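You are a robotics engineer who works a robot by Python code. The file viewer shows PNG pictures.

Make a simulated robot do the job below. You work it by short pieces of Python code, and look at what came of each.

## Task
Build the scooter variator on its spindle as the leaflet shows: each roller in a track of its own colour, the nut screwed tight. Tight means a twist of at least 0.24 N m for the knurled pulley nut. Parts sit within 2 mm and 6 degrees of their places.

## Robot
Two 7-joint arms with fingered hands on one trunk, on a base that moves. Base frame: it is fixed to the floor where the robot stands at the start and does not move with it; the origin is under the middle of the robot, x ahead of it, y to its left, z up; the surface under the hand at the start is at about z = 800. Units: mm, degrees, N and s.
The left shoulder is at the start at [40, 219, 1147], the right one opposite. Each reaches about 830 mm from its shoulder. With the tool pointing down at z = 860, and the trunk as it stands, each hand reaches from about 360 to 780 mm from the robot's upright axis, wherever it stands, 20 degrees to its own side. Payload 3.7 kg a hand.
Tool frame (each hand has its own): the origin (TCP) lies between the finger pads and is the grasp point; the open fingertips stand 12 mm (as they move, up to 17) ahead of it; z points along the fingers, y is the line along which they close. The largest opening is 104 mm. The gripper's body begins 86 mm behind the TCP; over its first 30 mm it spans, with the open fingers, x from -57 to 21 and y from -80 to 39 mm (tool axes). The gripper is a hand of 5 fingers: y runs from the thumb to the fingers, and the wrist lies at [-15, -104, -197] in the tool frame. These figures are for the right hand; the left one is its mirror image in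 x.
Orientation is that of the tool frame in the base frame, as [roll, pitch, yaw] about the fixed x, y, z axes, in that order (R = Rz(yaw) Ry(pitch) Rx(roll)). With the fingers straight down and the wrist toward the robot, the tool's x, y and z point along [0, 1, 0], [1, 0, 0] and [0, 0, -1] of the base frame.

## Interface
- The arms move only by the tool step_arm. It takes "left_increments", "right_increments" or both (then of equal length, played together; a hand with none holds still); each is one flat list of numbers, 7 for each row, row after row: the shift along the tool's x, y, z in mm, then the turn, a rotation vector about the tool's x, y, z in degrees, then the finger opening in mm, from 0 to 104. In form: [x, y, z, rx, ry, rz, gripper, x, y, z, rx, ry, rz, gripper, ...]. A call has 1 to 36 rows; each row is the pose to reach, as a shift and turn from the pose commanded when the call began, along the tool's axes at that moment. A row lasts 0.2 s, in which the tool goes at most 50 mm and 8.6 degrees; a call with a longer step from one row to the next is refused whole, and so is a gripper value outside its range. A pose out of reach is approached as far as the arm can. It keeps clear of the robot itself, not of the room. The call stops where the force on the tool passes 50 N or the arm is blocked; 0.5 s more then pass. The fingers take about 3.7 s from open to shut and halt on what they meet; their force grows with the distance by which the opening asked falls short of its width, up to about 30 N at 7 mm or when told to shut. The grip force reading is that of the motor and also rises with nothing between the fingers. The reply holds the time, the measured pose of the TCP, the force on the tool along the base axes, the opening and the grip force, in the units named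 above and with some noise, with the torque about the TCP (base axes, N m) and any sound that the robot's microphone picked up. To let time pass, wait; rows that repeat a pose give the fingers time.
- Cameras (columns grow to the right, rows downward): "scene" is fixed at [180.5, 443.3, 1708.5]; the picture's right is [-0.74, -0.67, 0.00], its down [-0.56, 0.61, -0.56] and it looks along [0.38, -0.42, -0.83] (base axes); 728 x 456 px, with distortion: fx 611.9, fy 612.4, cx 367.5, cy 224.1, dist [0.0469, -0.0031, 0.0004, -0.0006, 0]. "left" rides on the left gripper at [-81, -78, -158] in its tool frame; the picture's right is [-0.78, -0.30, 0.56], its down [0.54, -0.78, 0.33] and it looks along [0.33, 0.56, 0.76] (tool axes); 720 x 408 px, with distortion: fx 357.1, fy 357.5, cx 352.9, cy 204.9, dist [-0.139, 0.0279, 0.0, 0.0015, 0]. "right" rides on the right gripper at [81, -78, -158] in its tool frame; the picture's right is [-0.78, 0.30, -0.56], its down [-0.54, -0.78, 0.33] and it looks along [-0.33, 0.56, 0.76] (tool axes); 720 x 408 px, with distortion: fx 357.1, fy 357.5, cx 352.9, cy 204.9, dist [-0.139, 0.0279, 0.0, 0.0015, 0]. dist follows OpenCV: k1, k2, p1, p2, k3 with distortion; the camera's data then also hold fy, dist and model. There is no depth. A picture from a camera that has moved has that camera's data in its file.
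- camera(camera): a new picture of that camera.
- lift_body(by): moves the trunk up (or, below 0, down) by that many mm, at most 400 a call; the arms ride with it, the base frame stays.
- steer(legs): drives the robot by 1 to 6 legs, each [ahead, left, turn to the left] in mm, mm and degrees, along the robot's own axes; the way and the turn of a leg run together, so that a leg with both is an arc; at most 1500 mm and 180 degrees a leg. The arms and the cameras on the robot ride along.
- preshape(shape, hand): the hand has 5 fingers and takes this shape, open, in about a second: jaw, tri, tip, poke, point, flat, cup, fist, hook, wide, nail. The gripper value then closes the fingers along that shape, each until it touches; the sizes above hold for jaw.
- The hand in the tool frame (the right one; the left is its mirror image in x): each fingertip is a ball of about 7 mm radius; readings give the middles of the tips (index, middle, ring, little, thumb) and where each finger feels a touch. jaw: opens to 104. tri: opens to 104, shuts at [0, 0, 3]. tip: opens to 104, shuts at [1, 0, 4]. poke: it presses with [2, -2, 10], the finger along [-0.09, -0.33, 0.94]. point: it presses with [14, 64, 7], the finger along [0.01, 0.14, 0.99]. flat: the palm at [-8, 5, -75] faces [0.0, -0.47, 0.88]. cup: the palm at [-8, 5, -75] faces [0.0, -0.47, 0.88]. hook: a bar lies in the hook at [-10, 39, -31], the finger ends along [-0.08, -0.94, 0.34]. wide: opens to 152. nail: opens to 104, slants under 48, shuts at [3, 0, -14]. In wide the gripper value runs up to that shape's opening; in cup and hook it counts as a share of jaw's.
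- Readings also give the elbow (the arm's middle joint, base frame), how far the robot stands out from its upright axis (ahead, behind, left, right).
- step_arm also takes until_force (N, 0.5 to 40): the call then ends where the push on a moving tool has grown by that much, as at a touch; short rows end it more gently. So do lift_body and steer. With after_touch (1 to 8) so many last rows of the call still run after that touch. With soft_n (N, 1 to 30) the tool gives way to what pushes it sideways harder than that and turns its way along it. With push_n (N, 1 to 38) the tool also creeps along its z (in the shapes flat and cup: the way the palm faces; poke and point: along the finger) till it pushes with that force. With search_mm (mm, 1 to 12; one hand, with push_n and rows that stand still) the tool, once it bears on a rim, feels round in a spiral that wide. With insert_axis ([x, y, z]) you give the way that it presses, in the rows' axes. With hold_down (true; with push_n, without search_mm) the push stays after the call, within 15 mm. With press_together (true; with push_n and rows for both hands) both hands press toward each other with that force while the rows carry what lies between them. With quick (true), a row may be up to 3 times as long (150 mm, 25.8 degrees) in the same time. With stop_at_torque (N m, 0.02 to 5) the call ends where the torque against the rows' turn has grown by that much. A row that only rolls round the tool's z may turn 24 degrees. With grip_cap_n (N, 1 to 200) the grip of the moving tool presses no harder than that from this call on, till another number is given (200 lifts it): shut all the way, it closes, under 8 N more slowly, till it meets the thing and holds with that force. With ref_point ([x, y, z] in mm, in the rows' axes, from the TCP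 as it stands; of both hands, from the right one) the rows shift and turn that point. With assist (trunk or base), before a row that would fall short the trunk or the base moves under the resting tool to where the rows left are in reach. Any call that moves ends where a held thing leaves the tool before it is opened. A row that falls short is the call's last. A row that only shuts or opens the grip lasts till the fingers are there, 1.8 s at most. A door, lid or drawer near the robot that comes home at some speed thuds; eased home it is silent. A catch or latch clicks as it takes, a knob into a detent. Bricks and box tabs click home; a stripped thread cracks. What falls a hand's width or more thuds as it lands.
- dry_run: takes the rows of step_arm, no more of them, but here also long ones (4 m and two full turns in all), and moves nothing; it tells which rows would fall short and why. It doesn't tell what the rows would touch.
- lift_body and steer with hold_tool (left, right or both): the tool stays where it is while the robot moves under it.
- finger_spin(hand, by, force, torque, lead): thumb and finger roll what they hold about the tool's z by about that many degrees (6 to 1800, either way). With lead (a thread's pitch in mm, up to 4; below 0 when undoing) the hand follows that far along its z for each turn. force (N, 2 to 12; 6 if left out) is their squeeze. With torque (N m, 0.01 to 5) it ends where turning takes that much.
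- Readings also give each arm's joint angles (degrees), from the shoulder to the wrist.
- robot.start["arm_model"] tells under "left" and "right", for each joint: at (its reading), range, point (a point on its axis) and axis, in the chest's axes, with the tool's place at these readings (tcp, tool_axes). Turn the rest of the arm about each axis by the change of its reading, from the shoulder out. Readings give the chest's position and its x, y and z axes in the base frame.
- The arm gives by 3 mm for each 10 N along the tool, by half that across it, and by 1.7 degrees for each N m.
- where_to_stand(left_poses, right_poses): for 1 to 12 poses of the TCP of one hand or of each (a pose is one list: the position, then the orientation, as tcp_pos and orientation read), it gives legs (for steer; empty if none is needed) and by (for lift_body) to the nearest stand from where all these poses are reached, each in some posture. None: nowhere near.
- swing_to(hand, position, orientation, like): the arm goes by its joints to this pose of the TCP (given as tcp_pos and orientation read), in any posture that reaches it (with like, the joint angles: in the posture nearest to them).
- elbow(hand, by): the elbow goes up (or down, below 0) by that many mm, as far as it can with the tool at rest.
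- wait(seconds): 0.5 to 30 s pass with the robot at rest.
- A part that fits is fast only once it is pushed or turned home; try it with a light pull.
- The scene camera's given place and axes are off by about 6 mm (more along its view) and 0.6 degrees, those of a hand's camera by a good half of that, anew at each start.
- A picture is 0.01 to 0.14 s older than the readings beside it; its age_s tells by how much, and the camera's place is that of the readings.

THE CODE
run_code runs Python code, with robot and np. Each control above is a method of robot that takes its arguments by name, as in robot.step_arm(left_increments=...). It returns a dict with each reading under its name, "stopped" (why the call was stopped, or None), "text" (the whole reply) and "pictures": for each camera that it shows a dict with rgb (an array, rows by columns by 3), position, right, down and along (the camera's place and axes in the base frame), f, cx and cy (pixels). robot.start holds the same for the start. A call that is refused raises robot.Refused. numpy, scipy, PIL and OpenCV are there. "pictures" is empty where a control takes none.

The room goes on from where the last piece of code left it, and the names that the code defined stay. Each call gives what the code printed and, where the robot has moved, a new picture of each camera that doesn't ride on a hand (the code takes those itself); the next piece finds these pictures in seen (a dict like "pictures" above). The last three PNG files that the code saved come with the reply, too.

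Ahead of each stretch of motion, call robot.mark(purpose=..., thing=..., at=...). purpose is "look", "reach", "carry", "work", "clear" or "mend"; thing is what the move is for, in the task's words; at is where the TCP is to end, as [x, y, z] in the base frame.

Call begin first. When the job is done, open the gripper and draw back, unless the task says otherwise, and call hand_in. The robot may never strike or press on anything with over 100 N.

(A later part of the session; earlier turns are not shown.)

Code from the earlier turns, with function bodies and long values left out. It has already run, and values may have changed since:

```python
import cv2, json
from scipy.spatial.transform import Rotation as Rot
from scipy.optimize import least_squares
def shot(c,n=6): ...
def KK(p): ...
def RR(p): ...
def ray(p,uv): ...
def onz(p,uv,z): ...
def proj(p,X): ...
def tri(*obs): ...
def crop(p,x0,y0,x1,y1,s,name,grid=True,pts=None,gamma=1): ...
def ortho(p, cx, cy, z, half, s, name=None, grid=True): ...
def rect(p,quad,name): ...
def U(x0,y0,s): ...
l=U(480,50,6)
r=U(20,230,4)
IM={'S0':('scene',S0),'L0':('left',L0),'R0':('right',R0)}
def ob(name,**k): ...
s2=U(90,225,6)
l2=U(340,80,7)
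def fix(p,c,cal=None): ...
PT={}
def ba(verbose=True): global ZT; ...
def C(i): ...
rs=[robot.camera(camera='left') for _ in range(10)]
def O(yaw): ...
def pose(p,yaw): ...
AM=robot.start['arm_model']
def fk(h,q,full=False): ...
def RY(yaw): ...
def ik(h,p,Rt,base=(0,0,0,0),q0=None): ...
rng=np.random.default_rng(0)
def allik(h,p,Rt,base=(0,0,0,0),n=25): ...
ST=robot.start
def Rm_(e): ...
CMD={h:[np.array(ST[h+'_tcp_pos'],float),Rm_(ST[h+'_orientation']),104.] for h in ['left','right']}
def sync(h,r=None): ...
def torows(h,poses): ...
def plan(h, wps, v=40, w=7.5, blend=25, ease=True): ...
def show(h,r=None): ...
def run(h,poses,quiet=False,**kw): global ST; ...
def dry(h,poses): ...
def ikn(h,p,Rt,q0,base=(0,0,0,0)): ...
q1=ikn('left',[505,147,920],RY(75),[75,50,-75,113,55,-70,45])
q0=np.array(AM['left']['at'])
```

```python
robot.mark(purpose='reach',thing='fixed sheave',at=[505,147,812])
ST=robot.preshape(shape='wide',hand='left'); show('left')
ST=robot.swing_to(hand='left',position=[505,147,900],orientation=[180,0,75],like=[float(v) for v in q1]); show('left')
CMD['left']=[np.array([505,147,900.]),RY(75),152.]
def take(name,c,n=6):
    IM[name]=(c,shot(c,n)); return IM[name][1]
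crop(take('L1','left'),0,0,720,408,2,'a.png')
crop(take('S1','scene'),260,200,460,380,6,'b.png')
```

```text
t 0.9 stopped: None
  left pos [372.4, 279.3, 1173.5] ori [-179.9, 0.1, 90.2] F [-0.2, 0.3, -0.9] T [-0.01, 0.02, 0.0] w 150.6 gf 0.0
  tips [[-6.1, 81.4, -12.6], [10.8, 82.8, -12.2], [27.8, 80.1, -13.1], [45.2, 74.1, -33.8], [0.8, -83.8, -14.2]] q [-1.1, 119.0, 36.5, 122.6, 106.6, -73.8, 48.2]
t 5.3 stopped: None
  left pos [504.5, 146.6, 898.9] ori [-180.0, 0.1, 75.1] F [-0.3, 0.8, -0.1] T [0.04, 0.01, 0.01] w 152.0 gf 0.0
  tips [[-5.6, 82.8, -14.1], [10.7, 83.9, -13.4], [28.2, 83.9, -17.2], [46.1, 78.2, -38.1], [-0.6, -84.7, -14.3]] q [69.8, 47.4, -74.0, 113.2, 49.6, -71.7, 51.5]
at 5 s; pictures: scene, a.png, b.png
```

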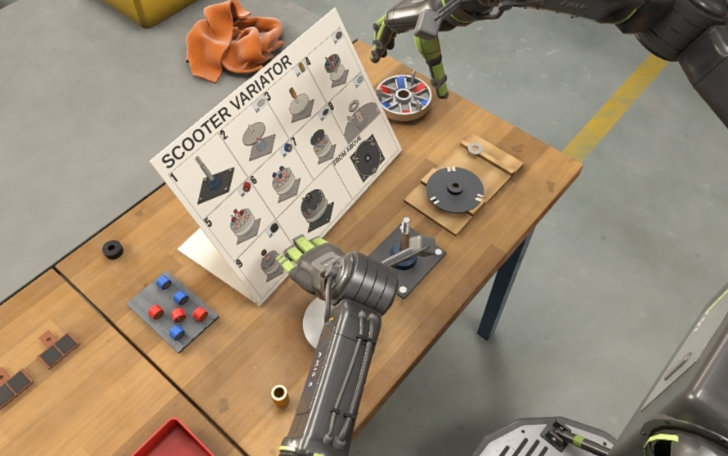

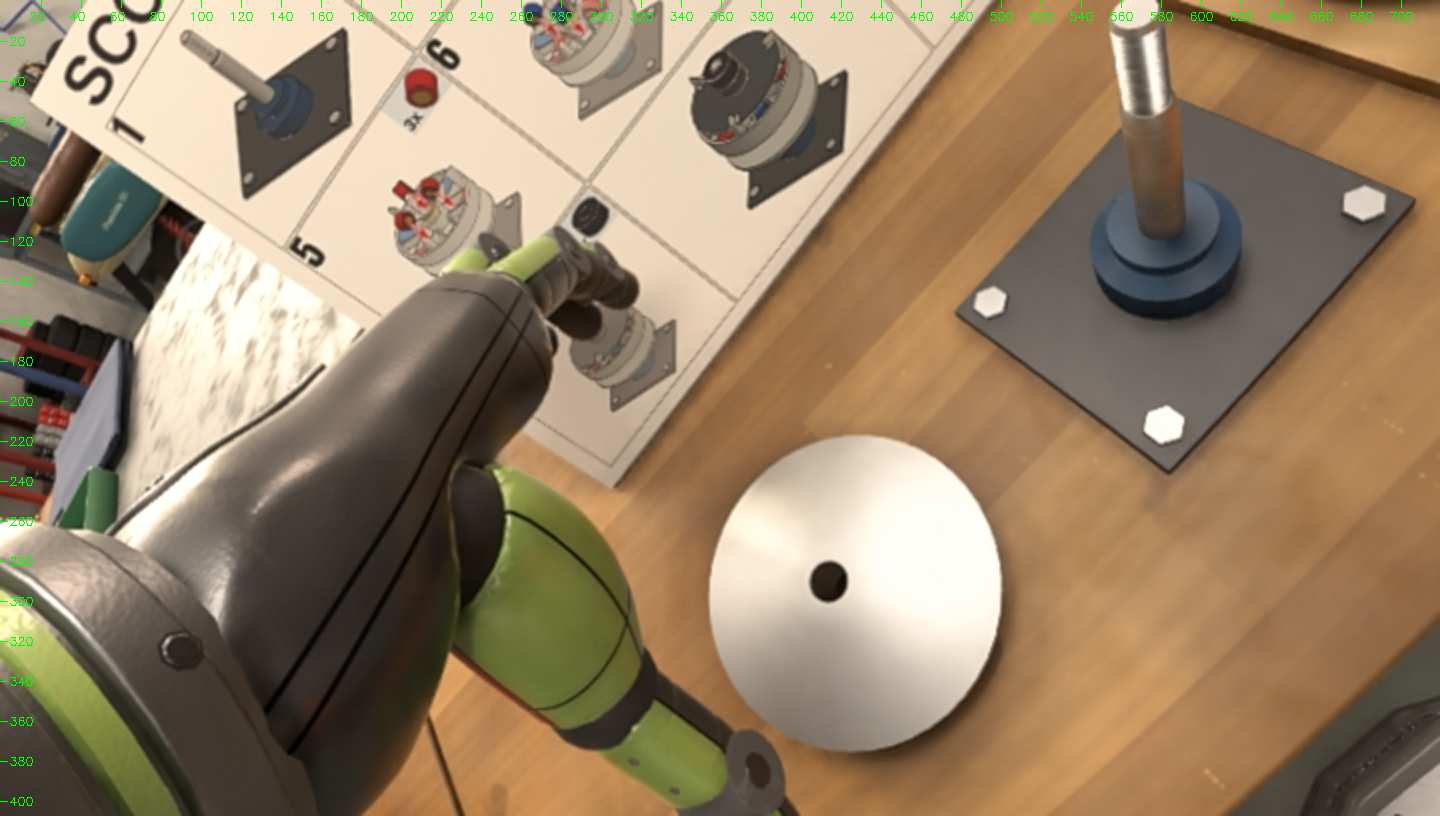

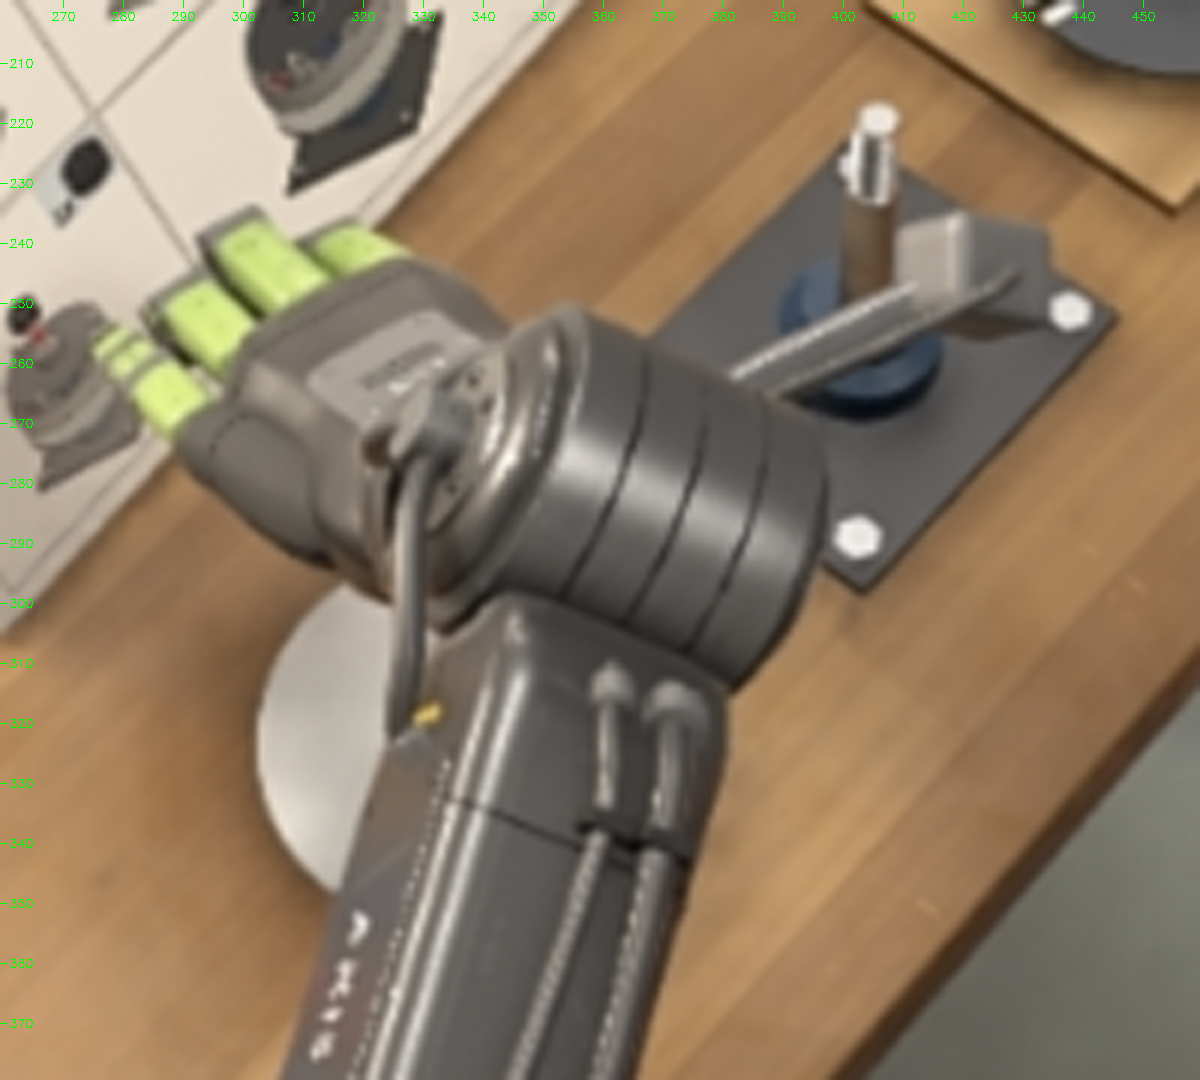

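```python
from scipy.ndimage import map_coordinates, gaussian_filter1d
def blob(im,uv,rad=14,dark=False):
    g=IM[im][1]['rgb'].astype(float).mean(2); u0,v0=int(round(uv[0])),int(round(uv[1]))
    x0,y0=max(u0-rad,0),max(v0-rad,0); a=cv2.resize(g[y0:v0+rad+1,x0:u0+rad+1],None,fx=6,fy=6,interpolation=cv2.INTER_CUBIC)
    if dark:a=-a
    ci,cj=int((v0-y0+.5)*6),int((u0-x0+.5)*6)
    th=(a[ci-6:ci+6,cj-6:cj+6].mean()+np.median(np.r_[a[0],a[-1],a[:,0],a[:,-1]]))/2
    n,lab,st,ce=cv2.connectedComponentsWithStats((a>th).astype(np.uint8))
    return np.array([x0,y0])+(ce[lab[ci,cj]]+.5)/6-.5
def edges(p,c,rad,a0=0,a1=360,n=60,w=3,sign=0,minstr=4):
    img=p['rgb'].astype(float); out=[]; t=np.linspace(-w,w,61)
    for a in np.radians(np.linspace(a0,a1,n,endpoint=False)):
        X=np.array(c)+np.outer(rad+t,[np.cos(a),np.sin(a),0]); uv=proj(p,X)
        if uv.min()<1 or uv[:,0].max()>img.shape[1]-2 or uv[:,1].max()>img.shape[0]-2: continue
        v=np.array([map_coordinates(img[...,k],[uv[:,1],uv[:,0]],order=1) for k in range(3)])
        px=np.linalg.norm(uv[1]-uv[0]); d=gaussian_filter1d(v,.6/px,order=1,axis=1)/px
        m=np.linalg.norm(d,axis=0) if sign==0 else sign*d.sum(0)
        i=m.argmax()
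        if 1<i<59 and m[i]>minstr:
            o=.5*(m[i-1]-m[i+1])/(m[i-1]-2*m[i]+m[i+1]); out.append(uv[i]+o*(uv[i+1]-uv[i]))
    return np.array(out).reshape(-1,2)
def fitc(views,c,rad,fixz=False,fixr=False,it=3,**kw):
    x=np.r_[c,rad].astype(float); xi=x.copy()
    for _ in range(it):
        E=[(v[0],edges(v[0],x[:3],x[3],*v[1:],**kw)) for v in views]
        def f(x): return np.r_[np.concatenate([np.linalg.norm(onz(p,e,x[2]).reshape(-1,3)[:,:2]-x[:2],axis=1)-x[3] for p,e in E if len(e)]),(x[2]-xi[2])*(1e3 if fixz else 1e-3),(x[3]-xi[3])*(1e3 if fixr else 1e-3)]
        so=least_squares(f,x,loss='cauchy',f_scale=.3); x=so.x
    print('circle',np.round(x,2).tolist(),'mad %.2f'%np.median(np.abs(so.fun)),[len(e) for p,e in E])
    return x,E
h2=U(0,0,2); s3=U(260,200,6)
for n,uv in [('b1',(990,301)),('b2',(1164,424)),('b3',(1364,203))]:
    ob(n,L1=blob('L1',h2(*uv)))
ob('b2',S0=blob('S1',s3(858,537),7));ob('b3',S0=blob('S1',s3(1070,311),7))
ob('t_s3',L1=h2(829,366)); ob('leafL',L1=h2(615,489))
ob('sh',L1=blob('L1',h2(828,581),16,True),L0=blob('L0',l(331,840),10,True))
ob('c1',L1=h2(957,311),L0=l(592,484),R0=r(291,212));ob('c2',L1=h2(1169,470),L0=l(874,774),R0=r(75,551),S0=s3(862,589))
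ob('nine2',S0=s2(1044,165),L0=l2(903,196))
ba(['sp_top','seat','sh','b1','sleeve','leafL'])
x,E=fitc([(C('L1'),-100,80),(C('L0'),-60,60),(C('R0'),-110,-40),(C('S1'),10,90)],[505,147,808],58)
x2,E2=fitc([(C('L1'),),(C('L0'),)],PT['sh'],7.5,w=2)
crop(IM['L1'][1],340,200,520,390,6,'a.png',pts=np.r_[proj(C('L1'),x[:3]+x[3]*np.c_[np.cos(np.arange(0,6.3,.1)),np.sin(np.arange(0,6.3,.1)),np.zeros(63)])])
crop(IM['L1'][1],520,0,660,170,7,'b.png')
crop(IM['L1'][1],170,0,440,140,6,'c.png')
```

```text
scene [5.16, -2.52, -1.43, -0.45, -0.23, -0.35] [2.9, 2.88, 2.55, 0.15, 0.15, 0.16]
left [0.25, 0.76, -1.72, 0.07, -0.17, -0.36] [1.67, 1.63, 2.14, 0.13, 0.09, 0.13]
right [-1.78, -2.2, 0.83, -0.18, -0.08, 0.03] [1.72, 1.86, 2.1, 0.14, 0.13, 0.15]
table 798.7013496294413 2.377630942129499
b1 [544.3  32.9 807.3] [1.9 1.7 2.3]
leafL [623.3 210.1 801.9] [2.2 1.9 2.4]
seat [506.3 -17.2 828.4] [1.9 1.7 2.5]
sh [502.7 147.9 824.1] [2.1 1.7 2.6]
sleeve [481.9 294.5 835.9] [2.2 1.8 3.2]
sp_top [506.4 -17.2 920.4] [1.9 1.6 2.3]
S0 rms 0.13 []
L0 rms 0.16 []
R0 rms 0.11 []
L1 rms 0.14 []
circle [503.02, 147.62, 812.97, 57.92] mad 0.17 [60, 60, 60, 60]
circle [502.86, 147.9, 823.94, 7.07] mad 0.19 [60, 60]
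at 5 s; pictures: a.png, b.png, c.png
```

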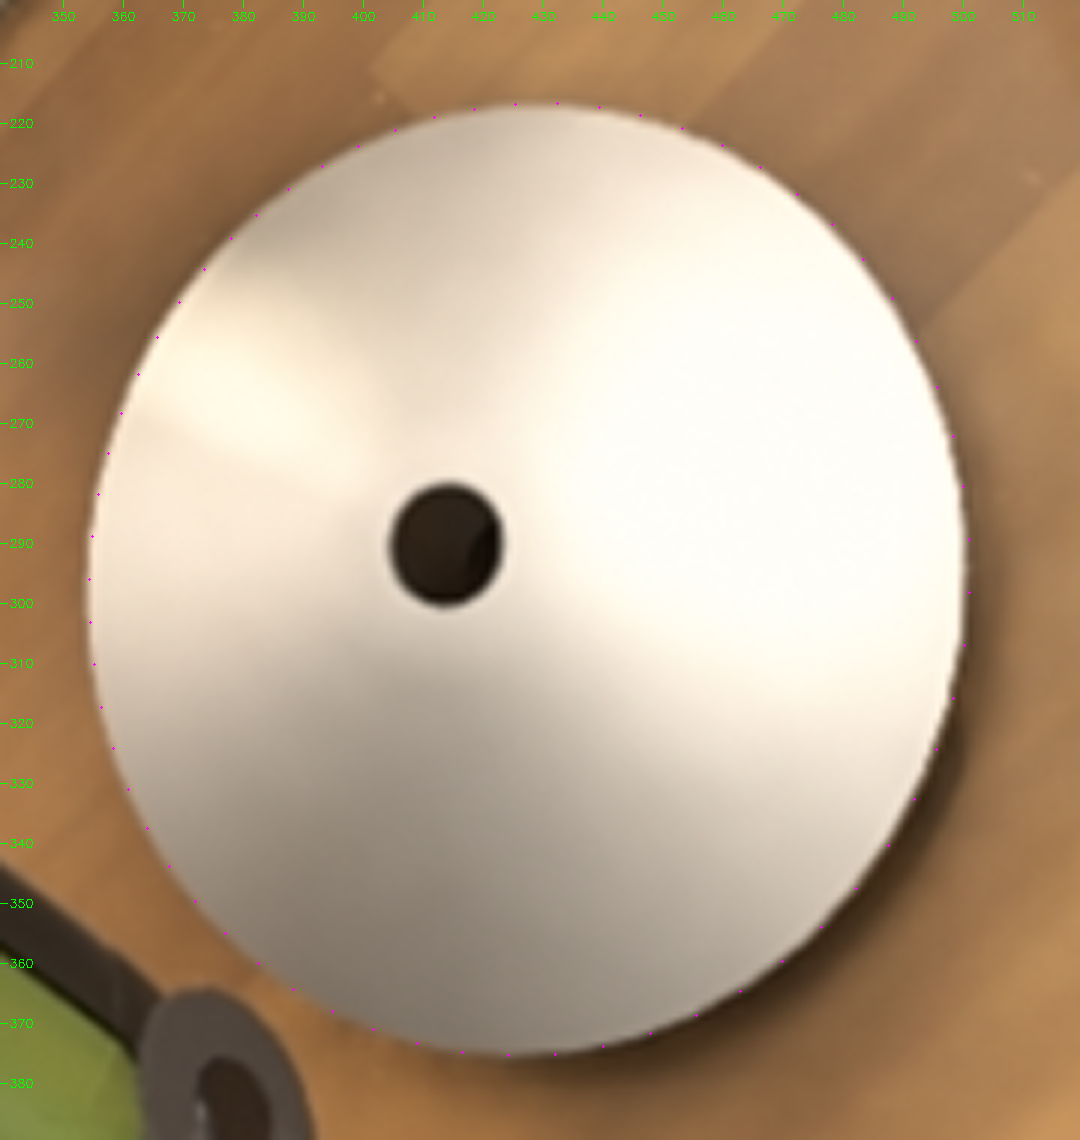

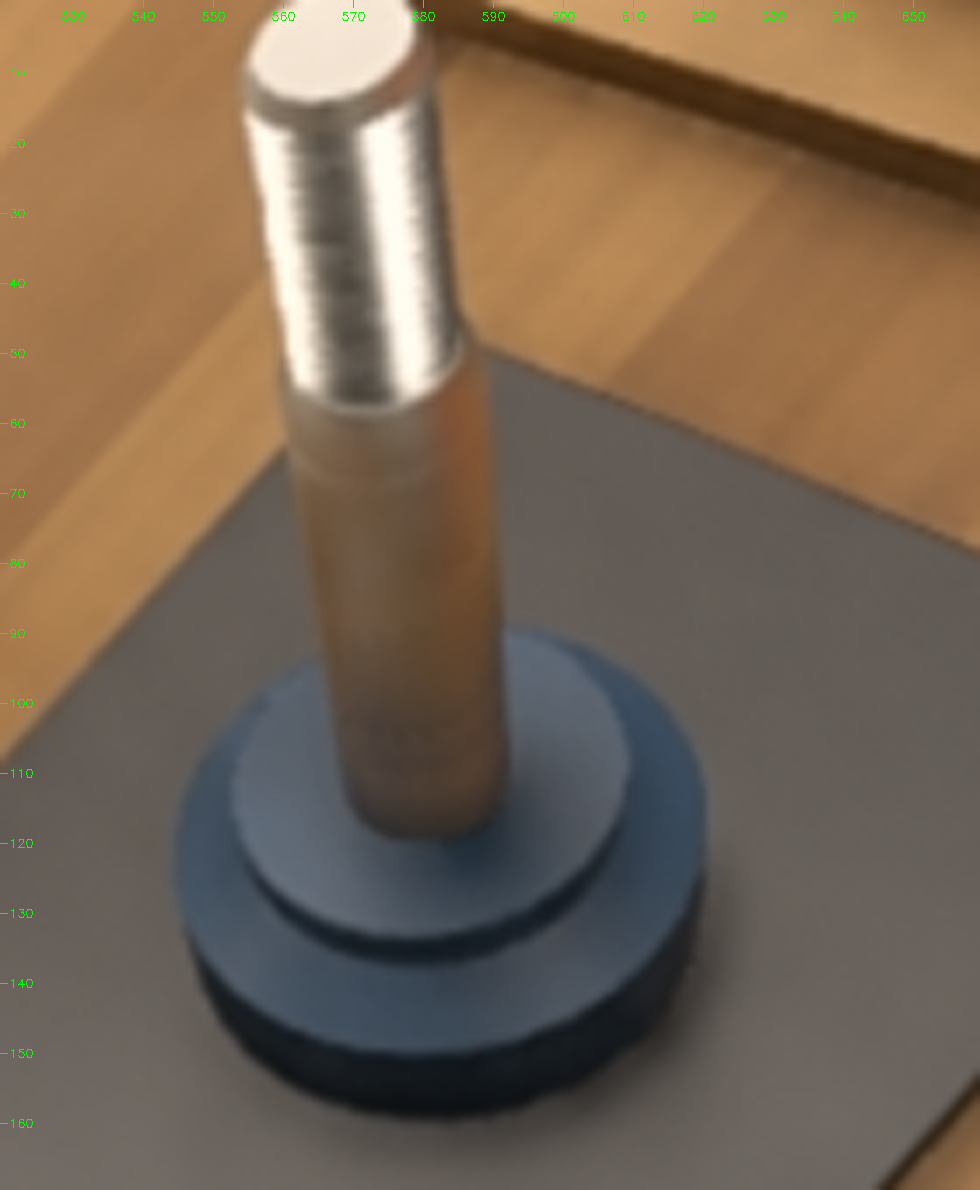

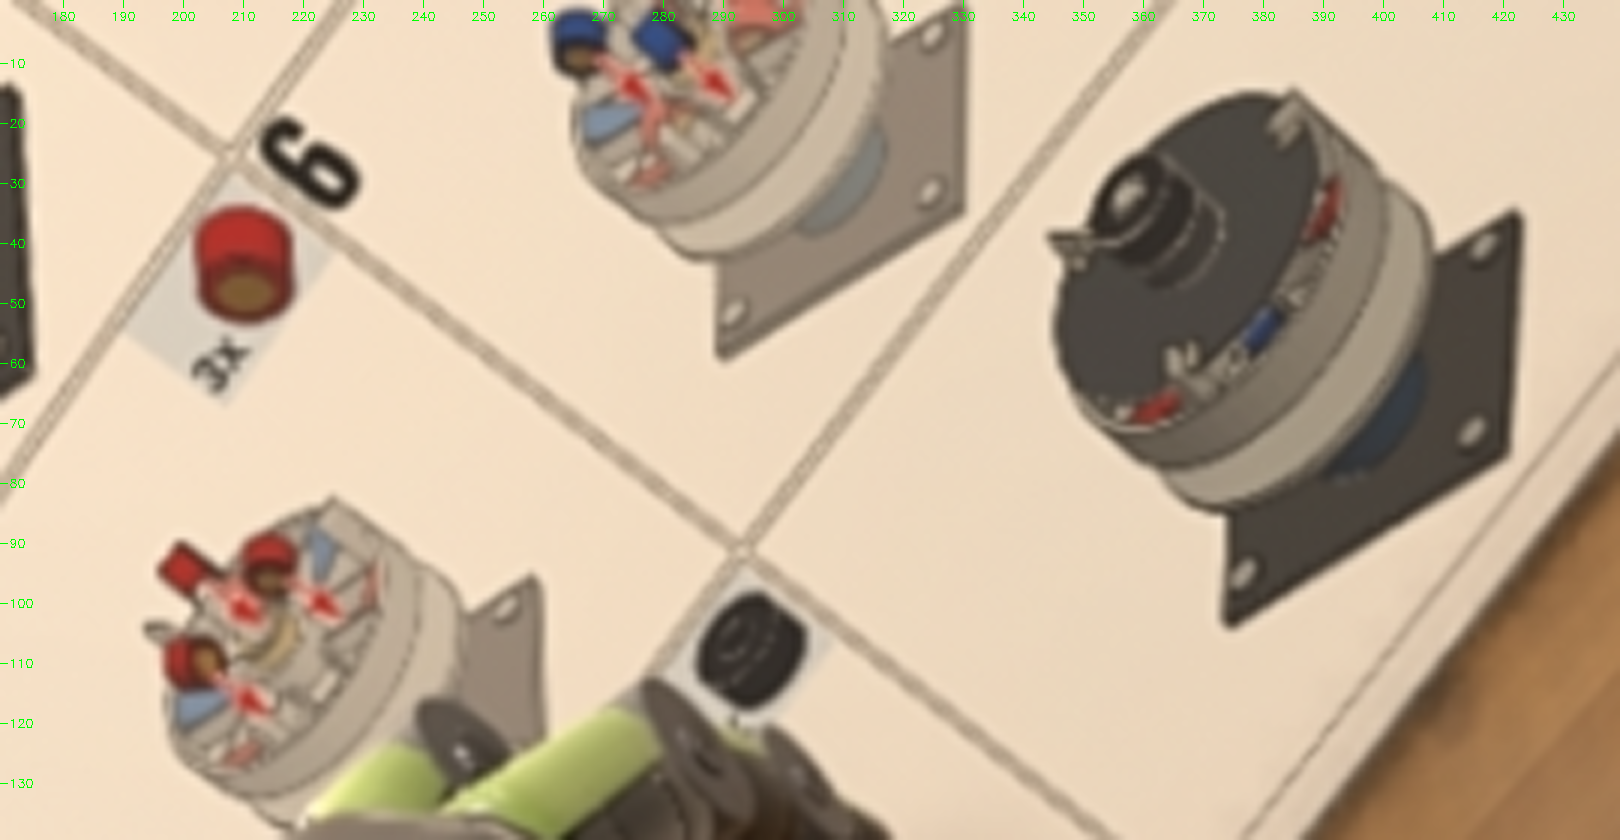

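```python
robot.mark(purpose='reach',thing='fixed sheave',at=[503,146,811])
run('left',plan('left',[([503,146.3,811],75,130)],v=25))
def grip(h,g,n=1,**kw): return run(h,[(CMD[h][0],CMD[h][1],g)]*n,**kw)
crop(take('L2','left'),200,60,720,408,3,'a.png')
x,E=fitc([(C('L2'),-100,-30),(C('L2'),10,80)],[503,147.6,813],57.92,fixr=True)
x2,E2=fitc([(C('L2'),),(C('L1'),)],PT['sh'],7.1,w=2)
```

```text
t 6.8 stopped: None
  left pos [503.6, 145.1, 817.6] ori [-178.8, 0.2, 75.1] F [-2.3, 0.5, 15.6] T [0.3, 1.1, -0.03] w 133.7 gf 18.5
  tips [[-5.9, 71.7, -6.4], [10.7, 72.3, -3.1], [28.1, 73.4, -7.7], [43.3, 69.0, -28.0], [1.5, -77.6, -7.8]] q [60.7, 45.3, -77.0, 107.6, 40.7, -63.9, 52.3]
  > left_touch: [-, -, -, -, [1.3, -74.6, -3.7]]
  > left joints allow a turn about the tool's z of: [190.0, -140.0]
circle [457.06, 133.43, 856.13, 57.92] mad 1.20 [6, 13]
circle [501.9, 147.27, 826.32, 7.19] mad 0.04 [16, 60]
at 7 s; pictures: scene, a.png
```

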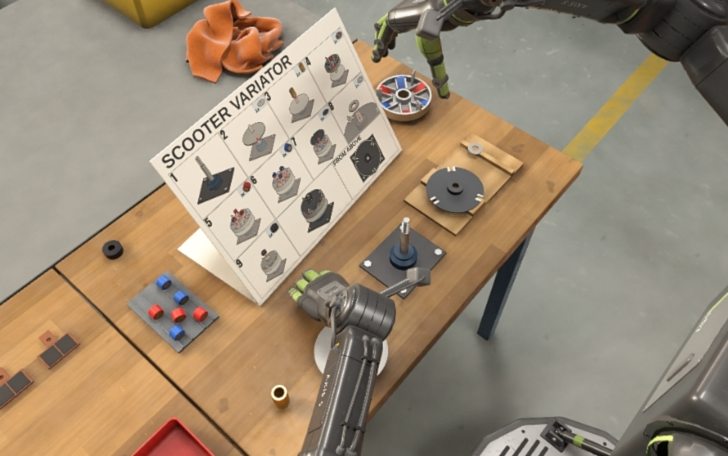

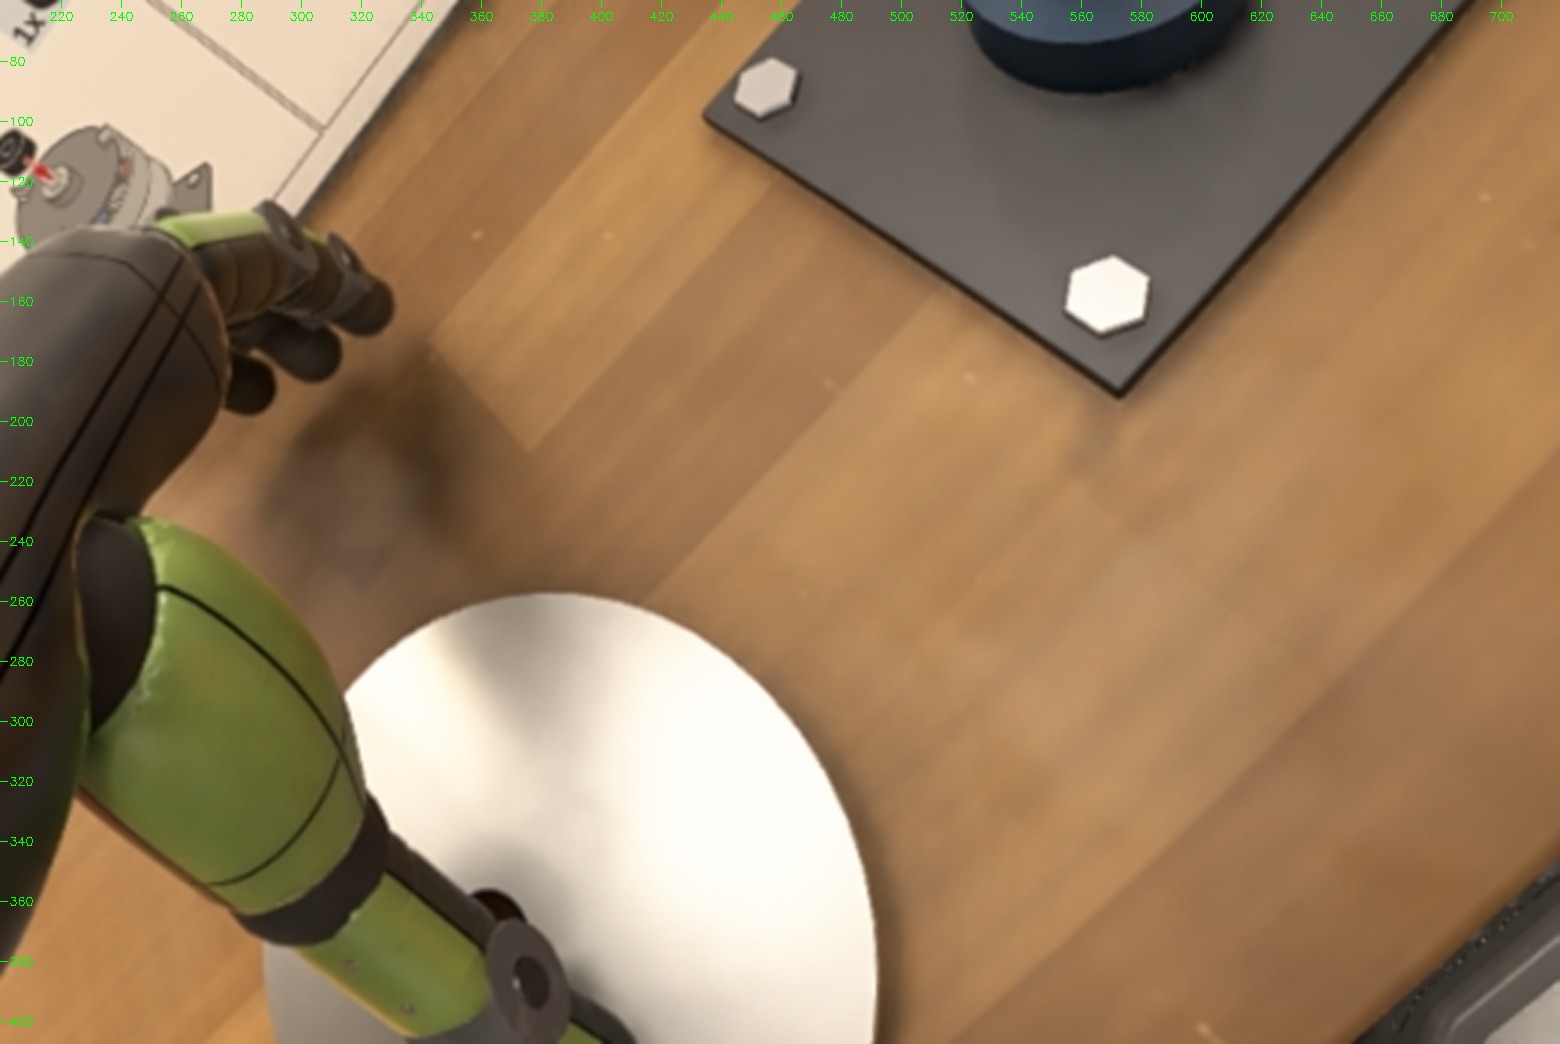

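```python
u3=U(200,60,3)
pts=onz(C('L2'),[u3(345,693),u3(450,615),u3(560,592),u3(700,640),u3(810,757),u3(865,880),u3(877,1000),u3(266,990)],813)
so=least_squares(lambda c:np.linalg.norm(pts[:,:2]-c[:2],axis=1)-c[2],[460,150,58]);print(so.x,so.fun)
print(onz(C('L2'),u3(492,925),824))
crop(take('S2','scene'),260,230,460,410,6,'b.png')
crop(take('R2','right'),0,0,720,408,2,'c.png')
sv=CMD['left'];CMD['left']=[np.array([505,147,900.]),RY(75),152.]
print(np.array(torows('left',plan('left',[([503,146.3,811],75,130)],v=25))).reshape(-1,7));CMD['left']=sv
```

```text
[455.4 171.8  58. ] [ 0.3 -0.1  0.3 -0.2 -0.5  0.2  0.3 -0.2]
[456.1 169.4 824. ]
[[ -0.1  -0.2  11.1   0.    0.    0.  149.2]
 [ -0.4  -0.7  33.4   0.    0.    0.  143.8]
 [ -0.7  -1.1  55.6   0.    0.    0.  138.2]
 [ -1.   -1.5  77.9   0.    0.    0.  132.8]
 [ -1.2  -1.8  89.    0.    0.    0.  130. ]]
at 7 s; pictures: b.png, c.png
```

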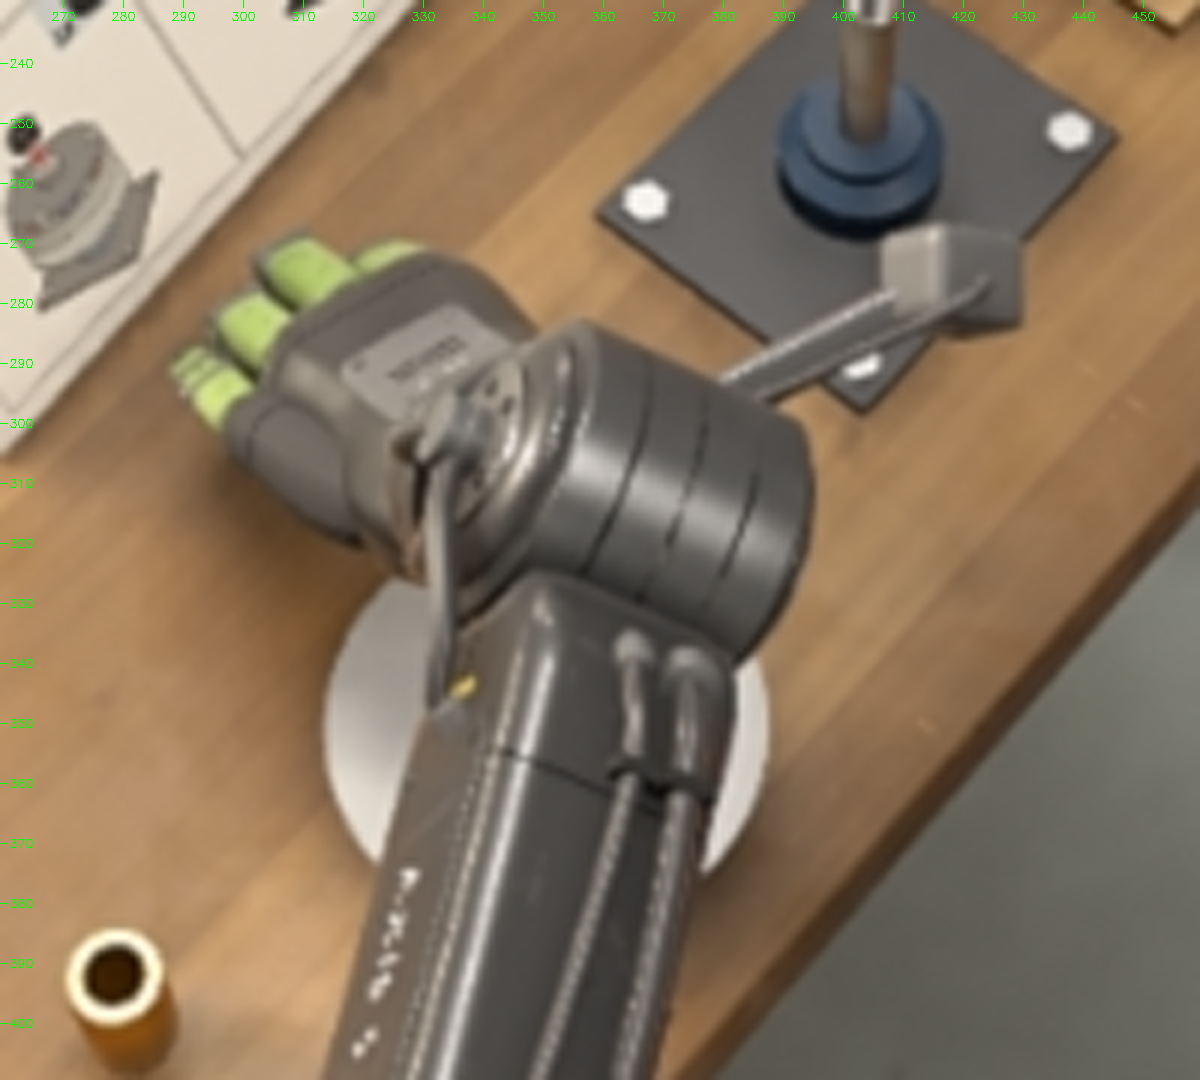

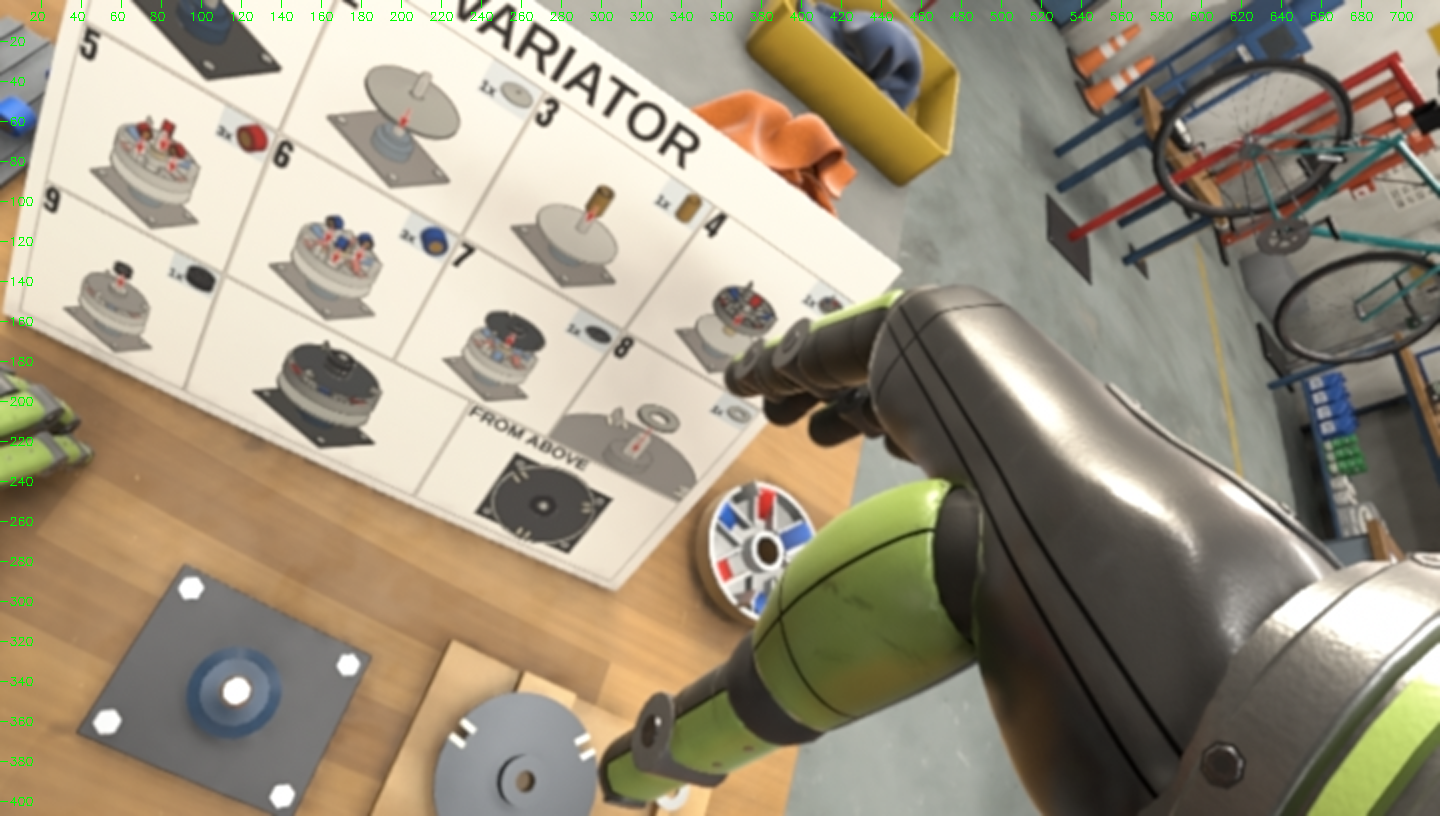

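```python
robot.mark(purpose='mend',thing='fixed sheave',at=[455,170,845])
run('left',plan('left',[([503,146.3,845],75,140),([455.6,170,845],75,140)],v=20,blend=15))
take('L3','left')
x,E=fitc([(C('L3'),-100,-30),(C('L3'),10,80),(C('L3'),-170,-100)],[455.5,171,813],57.92,fixr=True,fixz=True)
x2,E2=fitc([(C('L3'),)],[x[0],x[1],824],7.1,w=2,fixz=True)
crop(IM['L3'][1],200,0,720,408,3,'a.png')
```

```text
t 8.4 stopped: None
  left pos [454.8, 171.1, 844.6] ori [179.9, 0.1, 75.2] F [0.0, -0.2, -0.6] T [0.01, -0.01, 0.01] w 140.1 gf 0.1
  tips [[-6.3, 76.9, -9.2], [11.2, 76.6, -8.2], [29.0, 77.7, -12.5], [43.6, 73.4, -31.6], [0.4, -78.5, -9.8]] q [60.3, 55.2, -76.1, 121.7, 40.2, -66.6, 56.3]
  > left joints allow a turn about the tool's z of: [210.0, -120.0]
circle [457.32, 168.08, 813.0, 57.92] mad 1.79 [60, 60, 60]
circle [460.85, 169.37, 824.0, 7.25] mad 0.02 [60]
at 8 s; pictures: scene, a.png
```

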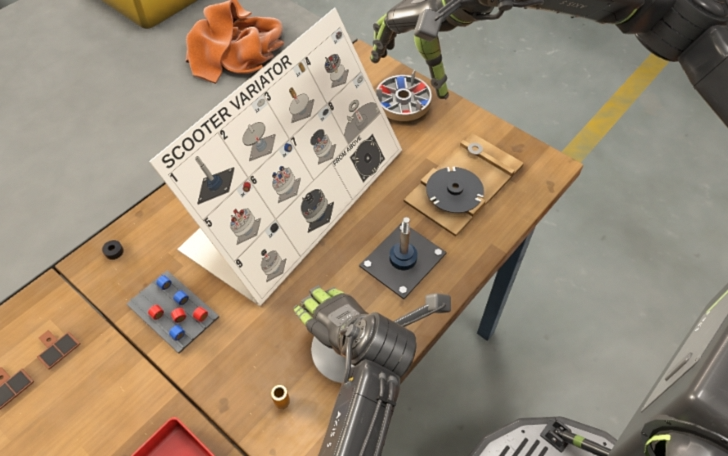

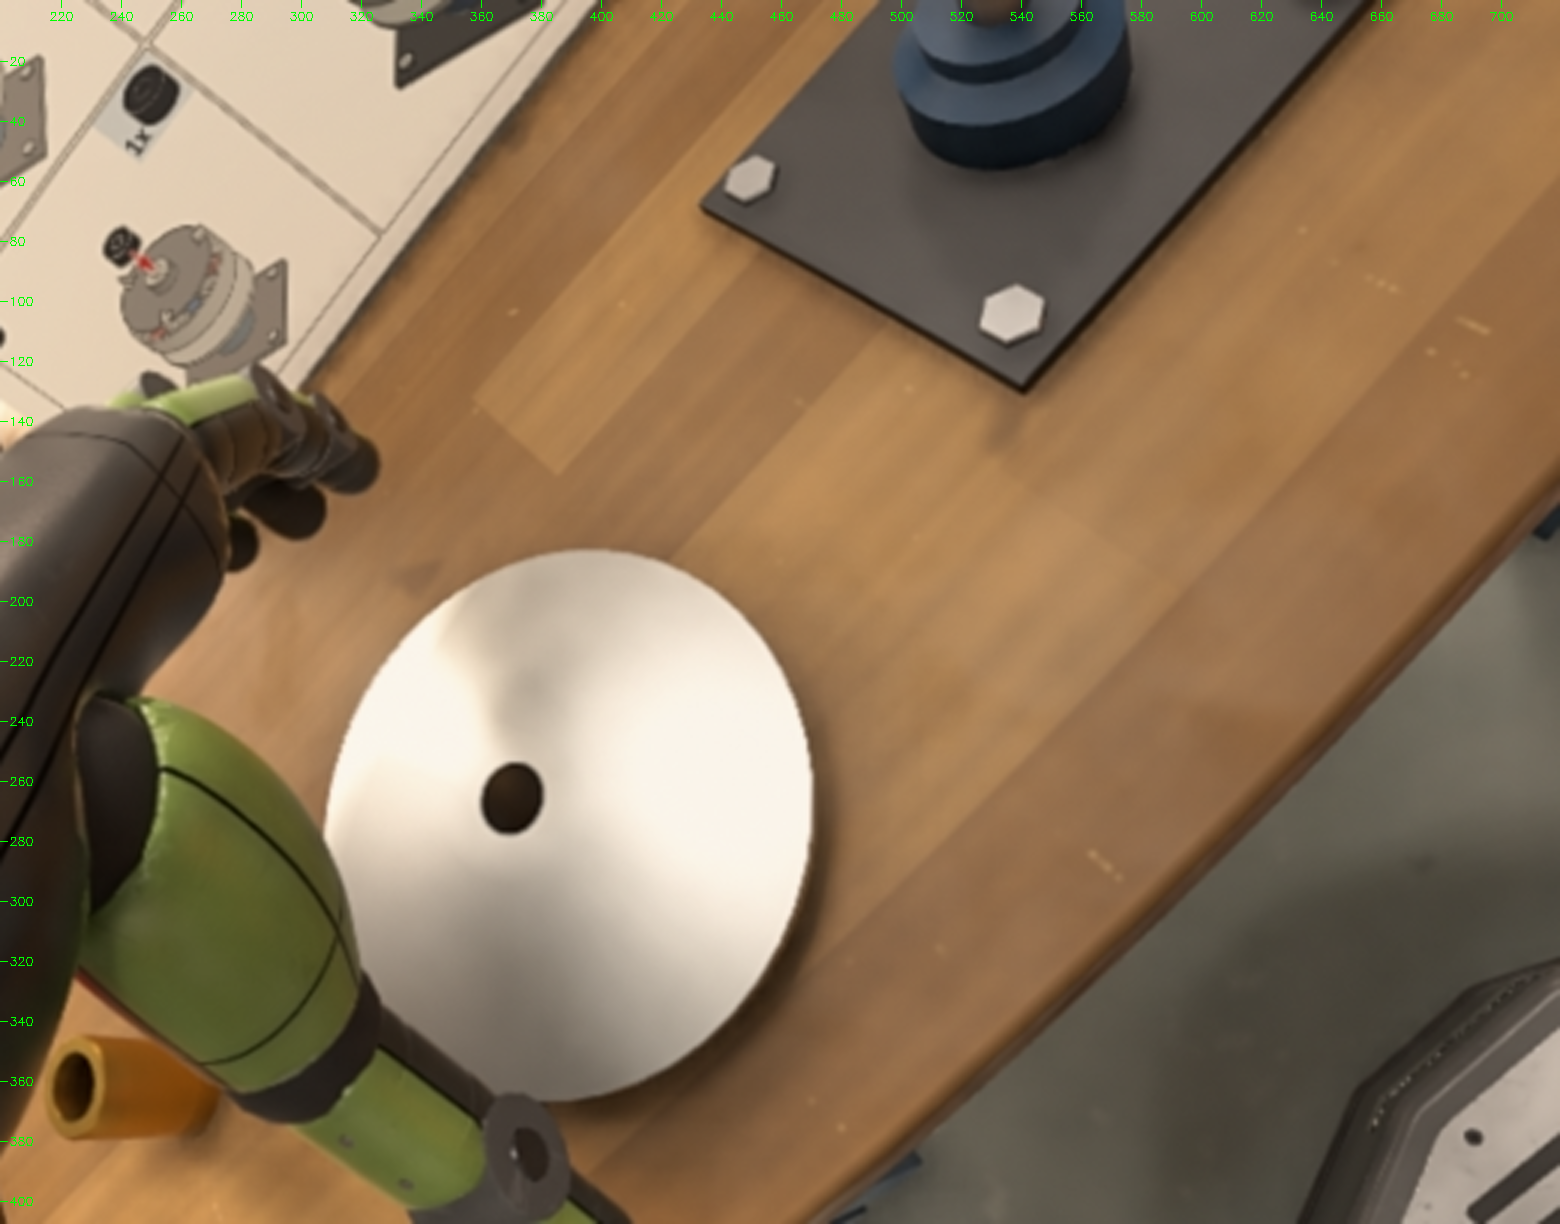

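```python
u=U(200,0,3)
ob('b1',L3=blob('L3',u(750,177)),S0=blob('S2',U(260,230,6)(646,201),7),L2=blob('L2',u3(766,86),16));ob('b2',L3=blob('L3',u(1012,314),16),L2=blob('L2',u3(1107,293),20))
ob('t_s3',L3=u(513,312),L2=u3(477,234));ob('sleeve',L3=u(74,1086));ob('c1',L3=u(700,204),L2=u3(702,115));ob('c2',L3=u(1024,387),L2=u3(1120,391))
ba(['sp_top','seat','sh','b1','sleeve','leafL'])
x,E=fitc([(C('L3'),-100,-30),(C('L3'),10,70),(C('L3'),-170,-100)],[461,169.4,813],57.92,fixr=True)
x2,E2=fitc([(C('L3'),)],[x[0],x[1],PT['sh'][2]],7.1,w=2,fixz=True)
```

```text
scene [6.37, -2.89, -1.92, -0.36, -0.18, -0.22] [2.97, 2.87, 2.34, 0.15, 0.15, 0.15]
left [0.64, 0.43, -3.09, 0.31, -0.08, -0.35] [1.62, 1.59, 2.15, 0.12, 0.08, 0.12]
right [-2.49, -1.51, -0.13, -0.27, 0.01, 0.12] [1.76, 1.79, 2.1, 0.14, 0.13, 0.14]
table 799.6308254894129 2.16422410160831
b1 [542.8  33.8 807.8] [1.9 1.7 2.1]
leafL [621.3 211.1 802.8] [2.1 1.9 2.3]
seat [505.  -16.3 828.9] [1.8 1.7 2.4]
sh [501.1 148.6 824.6] [2.  1.7 2.7]
sleeve [479.9 295.  837.1] [2.  1.7 2.2]
sp_top [505.  -16.3 921.1] [1.8 1.6 2.2]
S0 rms 0.14 []
L0 rms 0.15 []
R0 rms 0.11 []
L1 rms 0.27 []
L2 rms 0.22 []
L3 rms 0.12 []
circle [460.37, 170.11, 813.33, 57.92] mad 0.05 [60, 60, 60]
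circle [459.72, 169.54, 824.61, 7.26] mad 0.02 [60]
at 8 s; pictures: none, as the robot has not moved
```

```python
import time
def shot(c,n=6):
    robot.camera(camera=c); time.sleep(.15)
    ps=[robot.camera(camera=c)['pictures'][c] for _ in range(n)]
    p=dict(ps[-1]); p['rgb']=np.mean([q['rgb'].astype(float) for q in ps],0).round().astype(np.uint8)
    dd=np.ptp([q['position'] for q in ps],axis=0)
    if dd.max()>.25: print('camera moved',dd)
    for k in ['position','right','down','along']: p[k]=np.mean([q[k] for q in ps],0)
    return p
robot.mark(purpose='reach',thing='fixed sheave',at=[460,168,811])
run('left',plan('left',[([460.5,168,826],75,137),([460.5,168,811],75,132)],v=10,blend=5),until_force=4)
if not ST['stopped']:
    grip('left',100,grip_cap_n=20)
crop(take('L4','left'),200,60,720,408,3,'a.png')
```

```text
t 10.4 stopped: None
  left pos [462.0, 169.0, 810.9] ori [-180.0, 0.1, 75.2] F [0.1, 0.8, -0.2] T [0.0, 0.0, 0.0] w 130.7 gf 0.2
  tips [[-6.0, 67.4, -3.9], [10.9, 68.9, -4.6], [27.3, 74.3, -8.9], [43.5, 70.2, -30.1], [0.2, -65.3, -3.0]] q [56.5, 53.3, -77.4, 118.0, 35.5, -63.1, 56.8]
  > left joints allow a turn about the tool's z of: [210.0, -120.0]
t 11.6 stopped: None
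  left pos [458.6, 168.6, 812.8] ori [-179.7, 0.2, 75.2] F [-2.3, 1.6, 4.3] T [0.02, 0.14, -0.04] w 107.4 gf 19.7
  tips [[-7.0, 58.8, 3.6], [10.9, 58.8, 3.6], [27.3, 54.9, -0.3], [43.1, 53.8, -16.5], [-0.2, -62.5, -0.8]] q [56.7, 53.4, -77.4, 118.0, 36.0, -63.2, 56.6]
  > left_mean force: [-0.27, 0.45, 1.69]
  > left_touch: [[-6.2, 53.2, -1.5], [11.3, 53.2, 3.1], -, -, [-0.4, -57.8, -1.5]]
  > right_mean force: [0.16, -0.11, -0.01]
  > left joints allow a turn about the tool's z of: [210.0, -120.0]
at 12 s; pictures: scene, a.png
```

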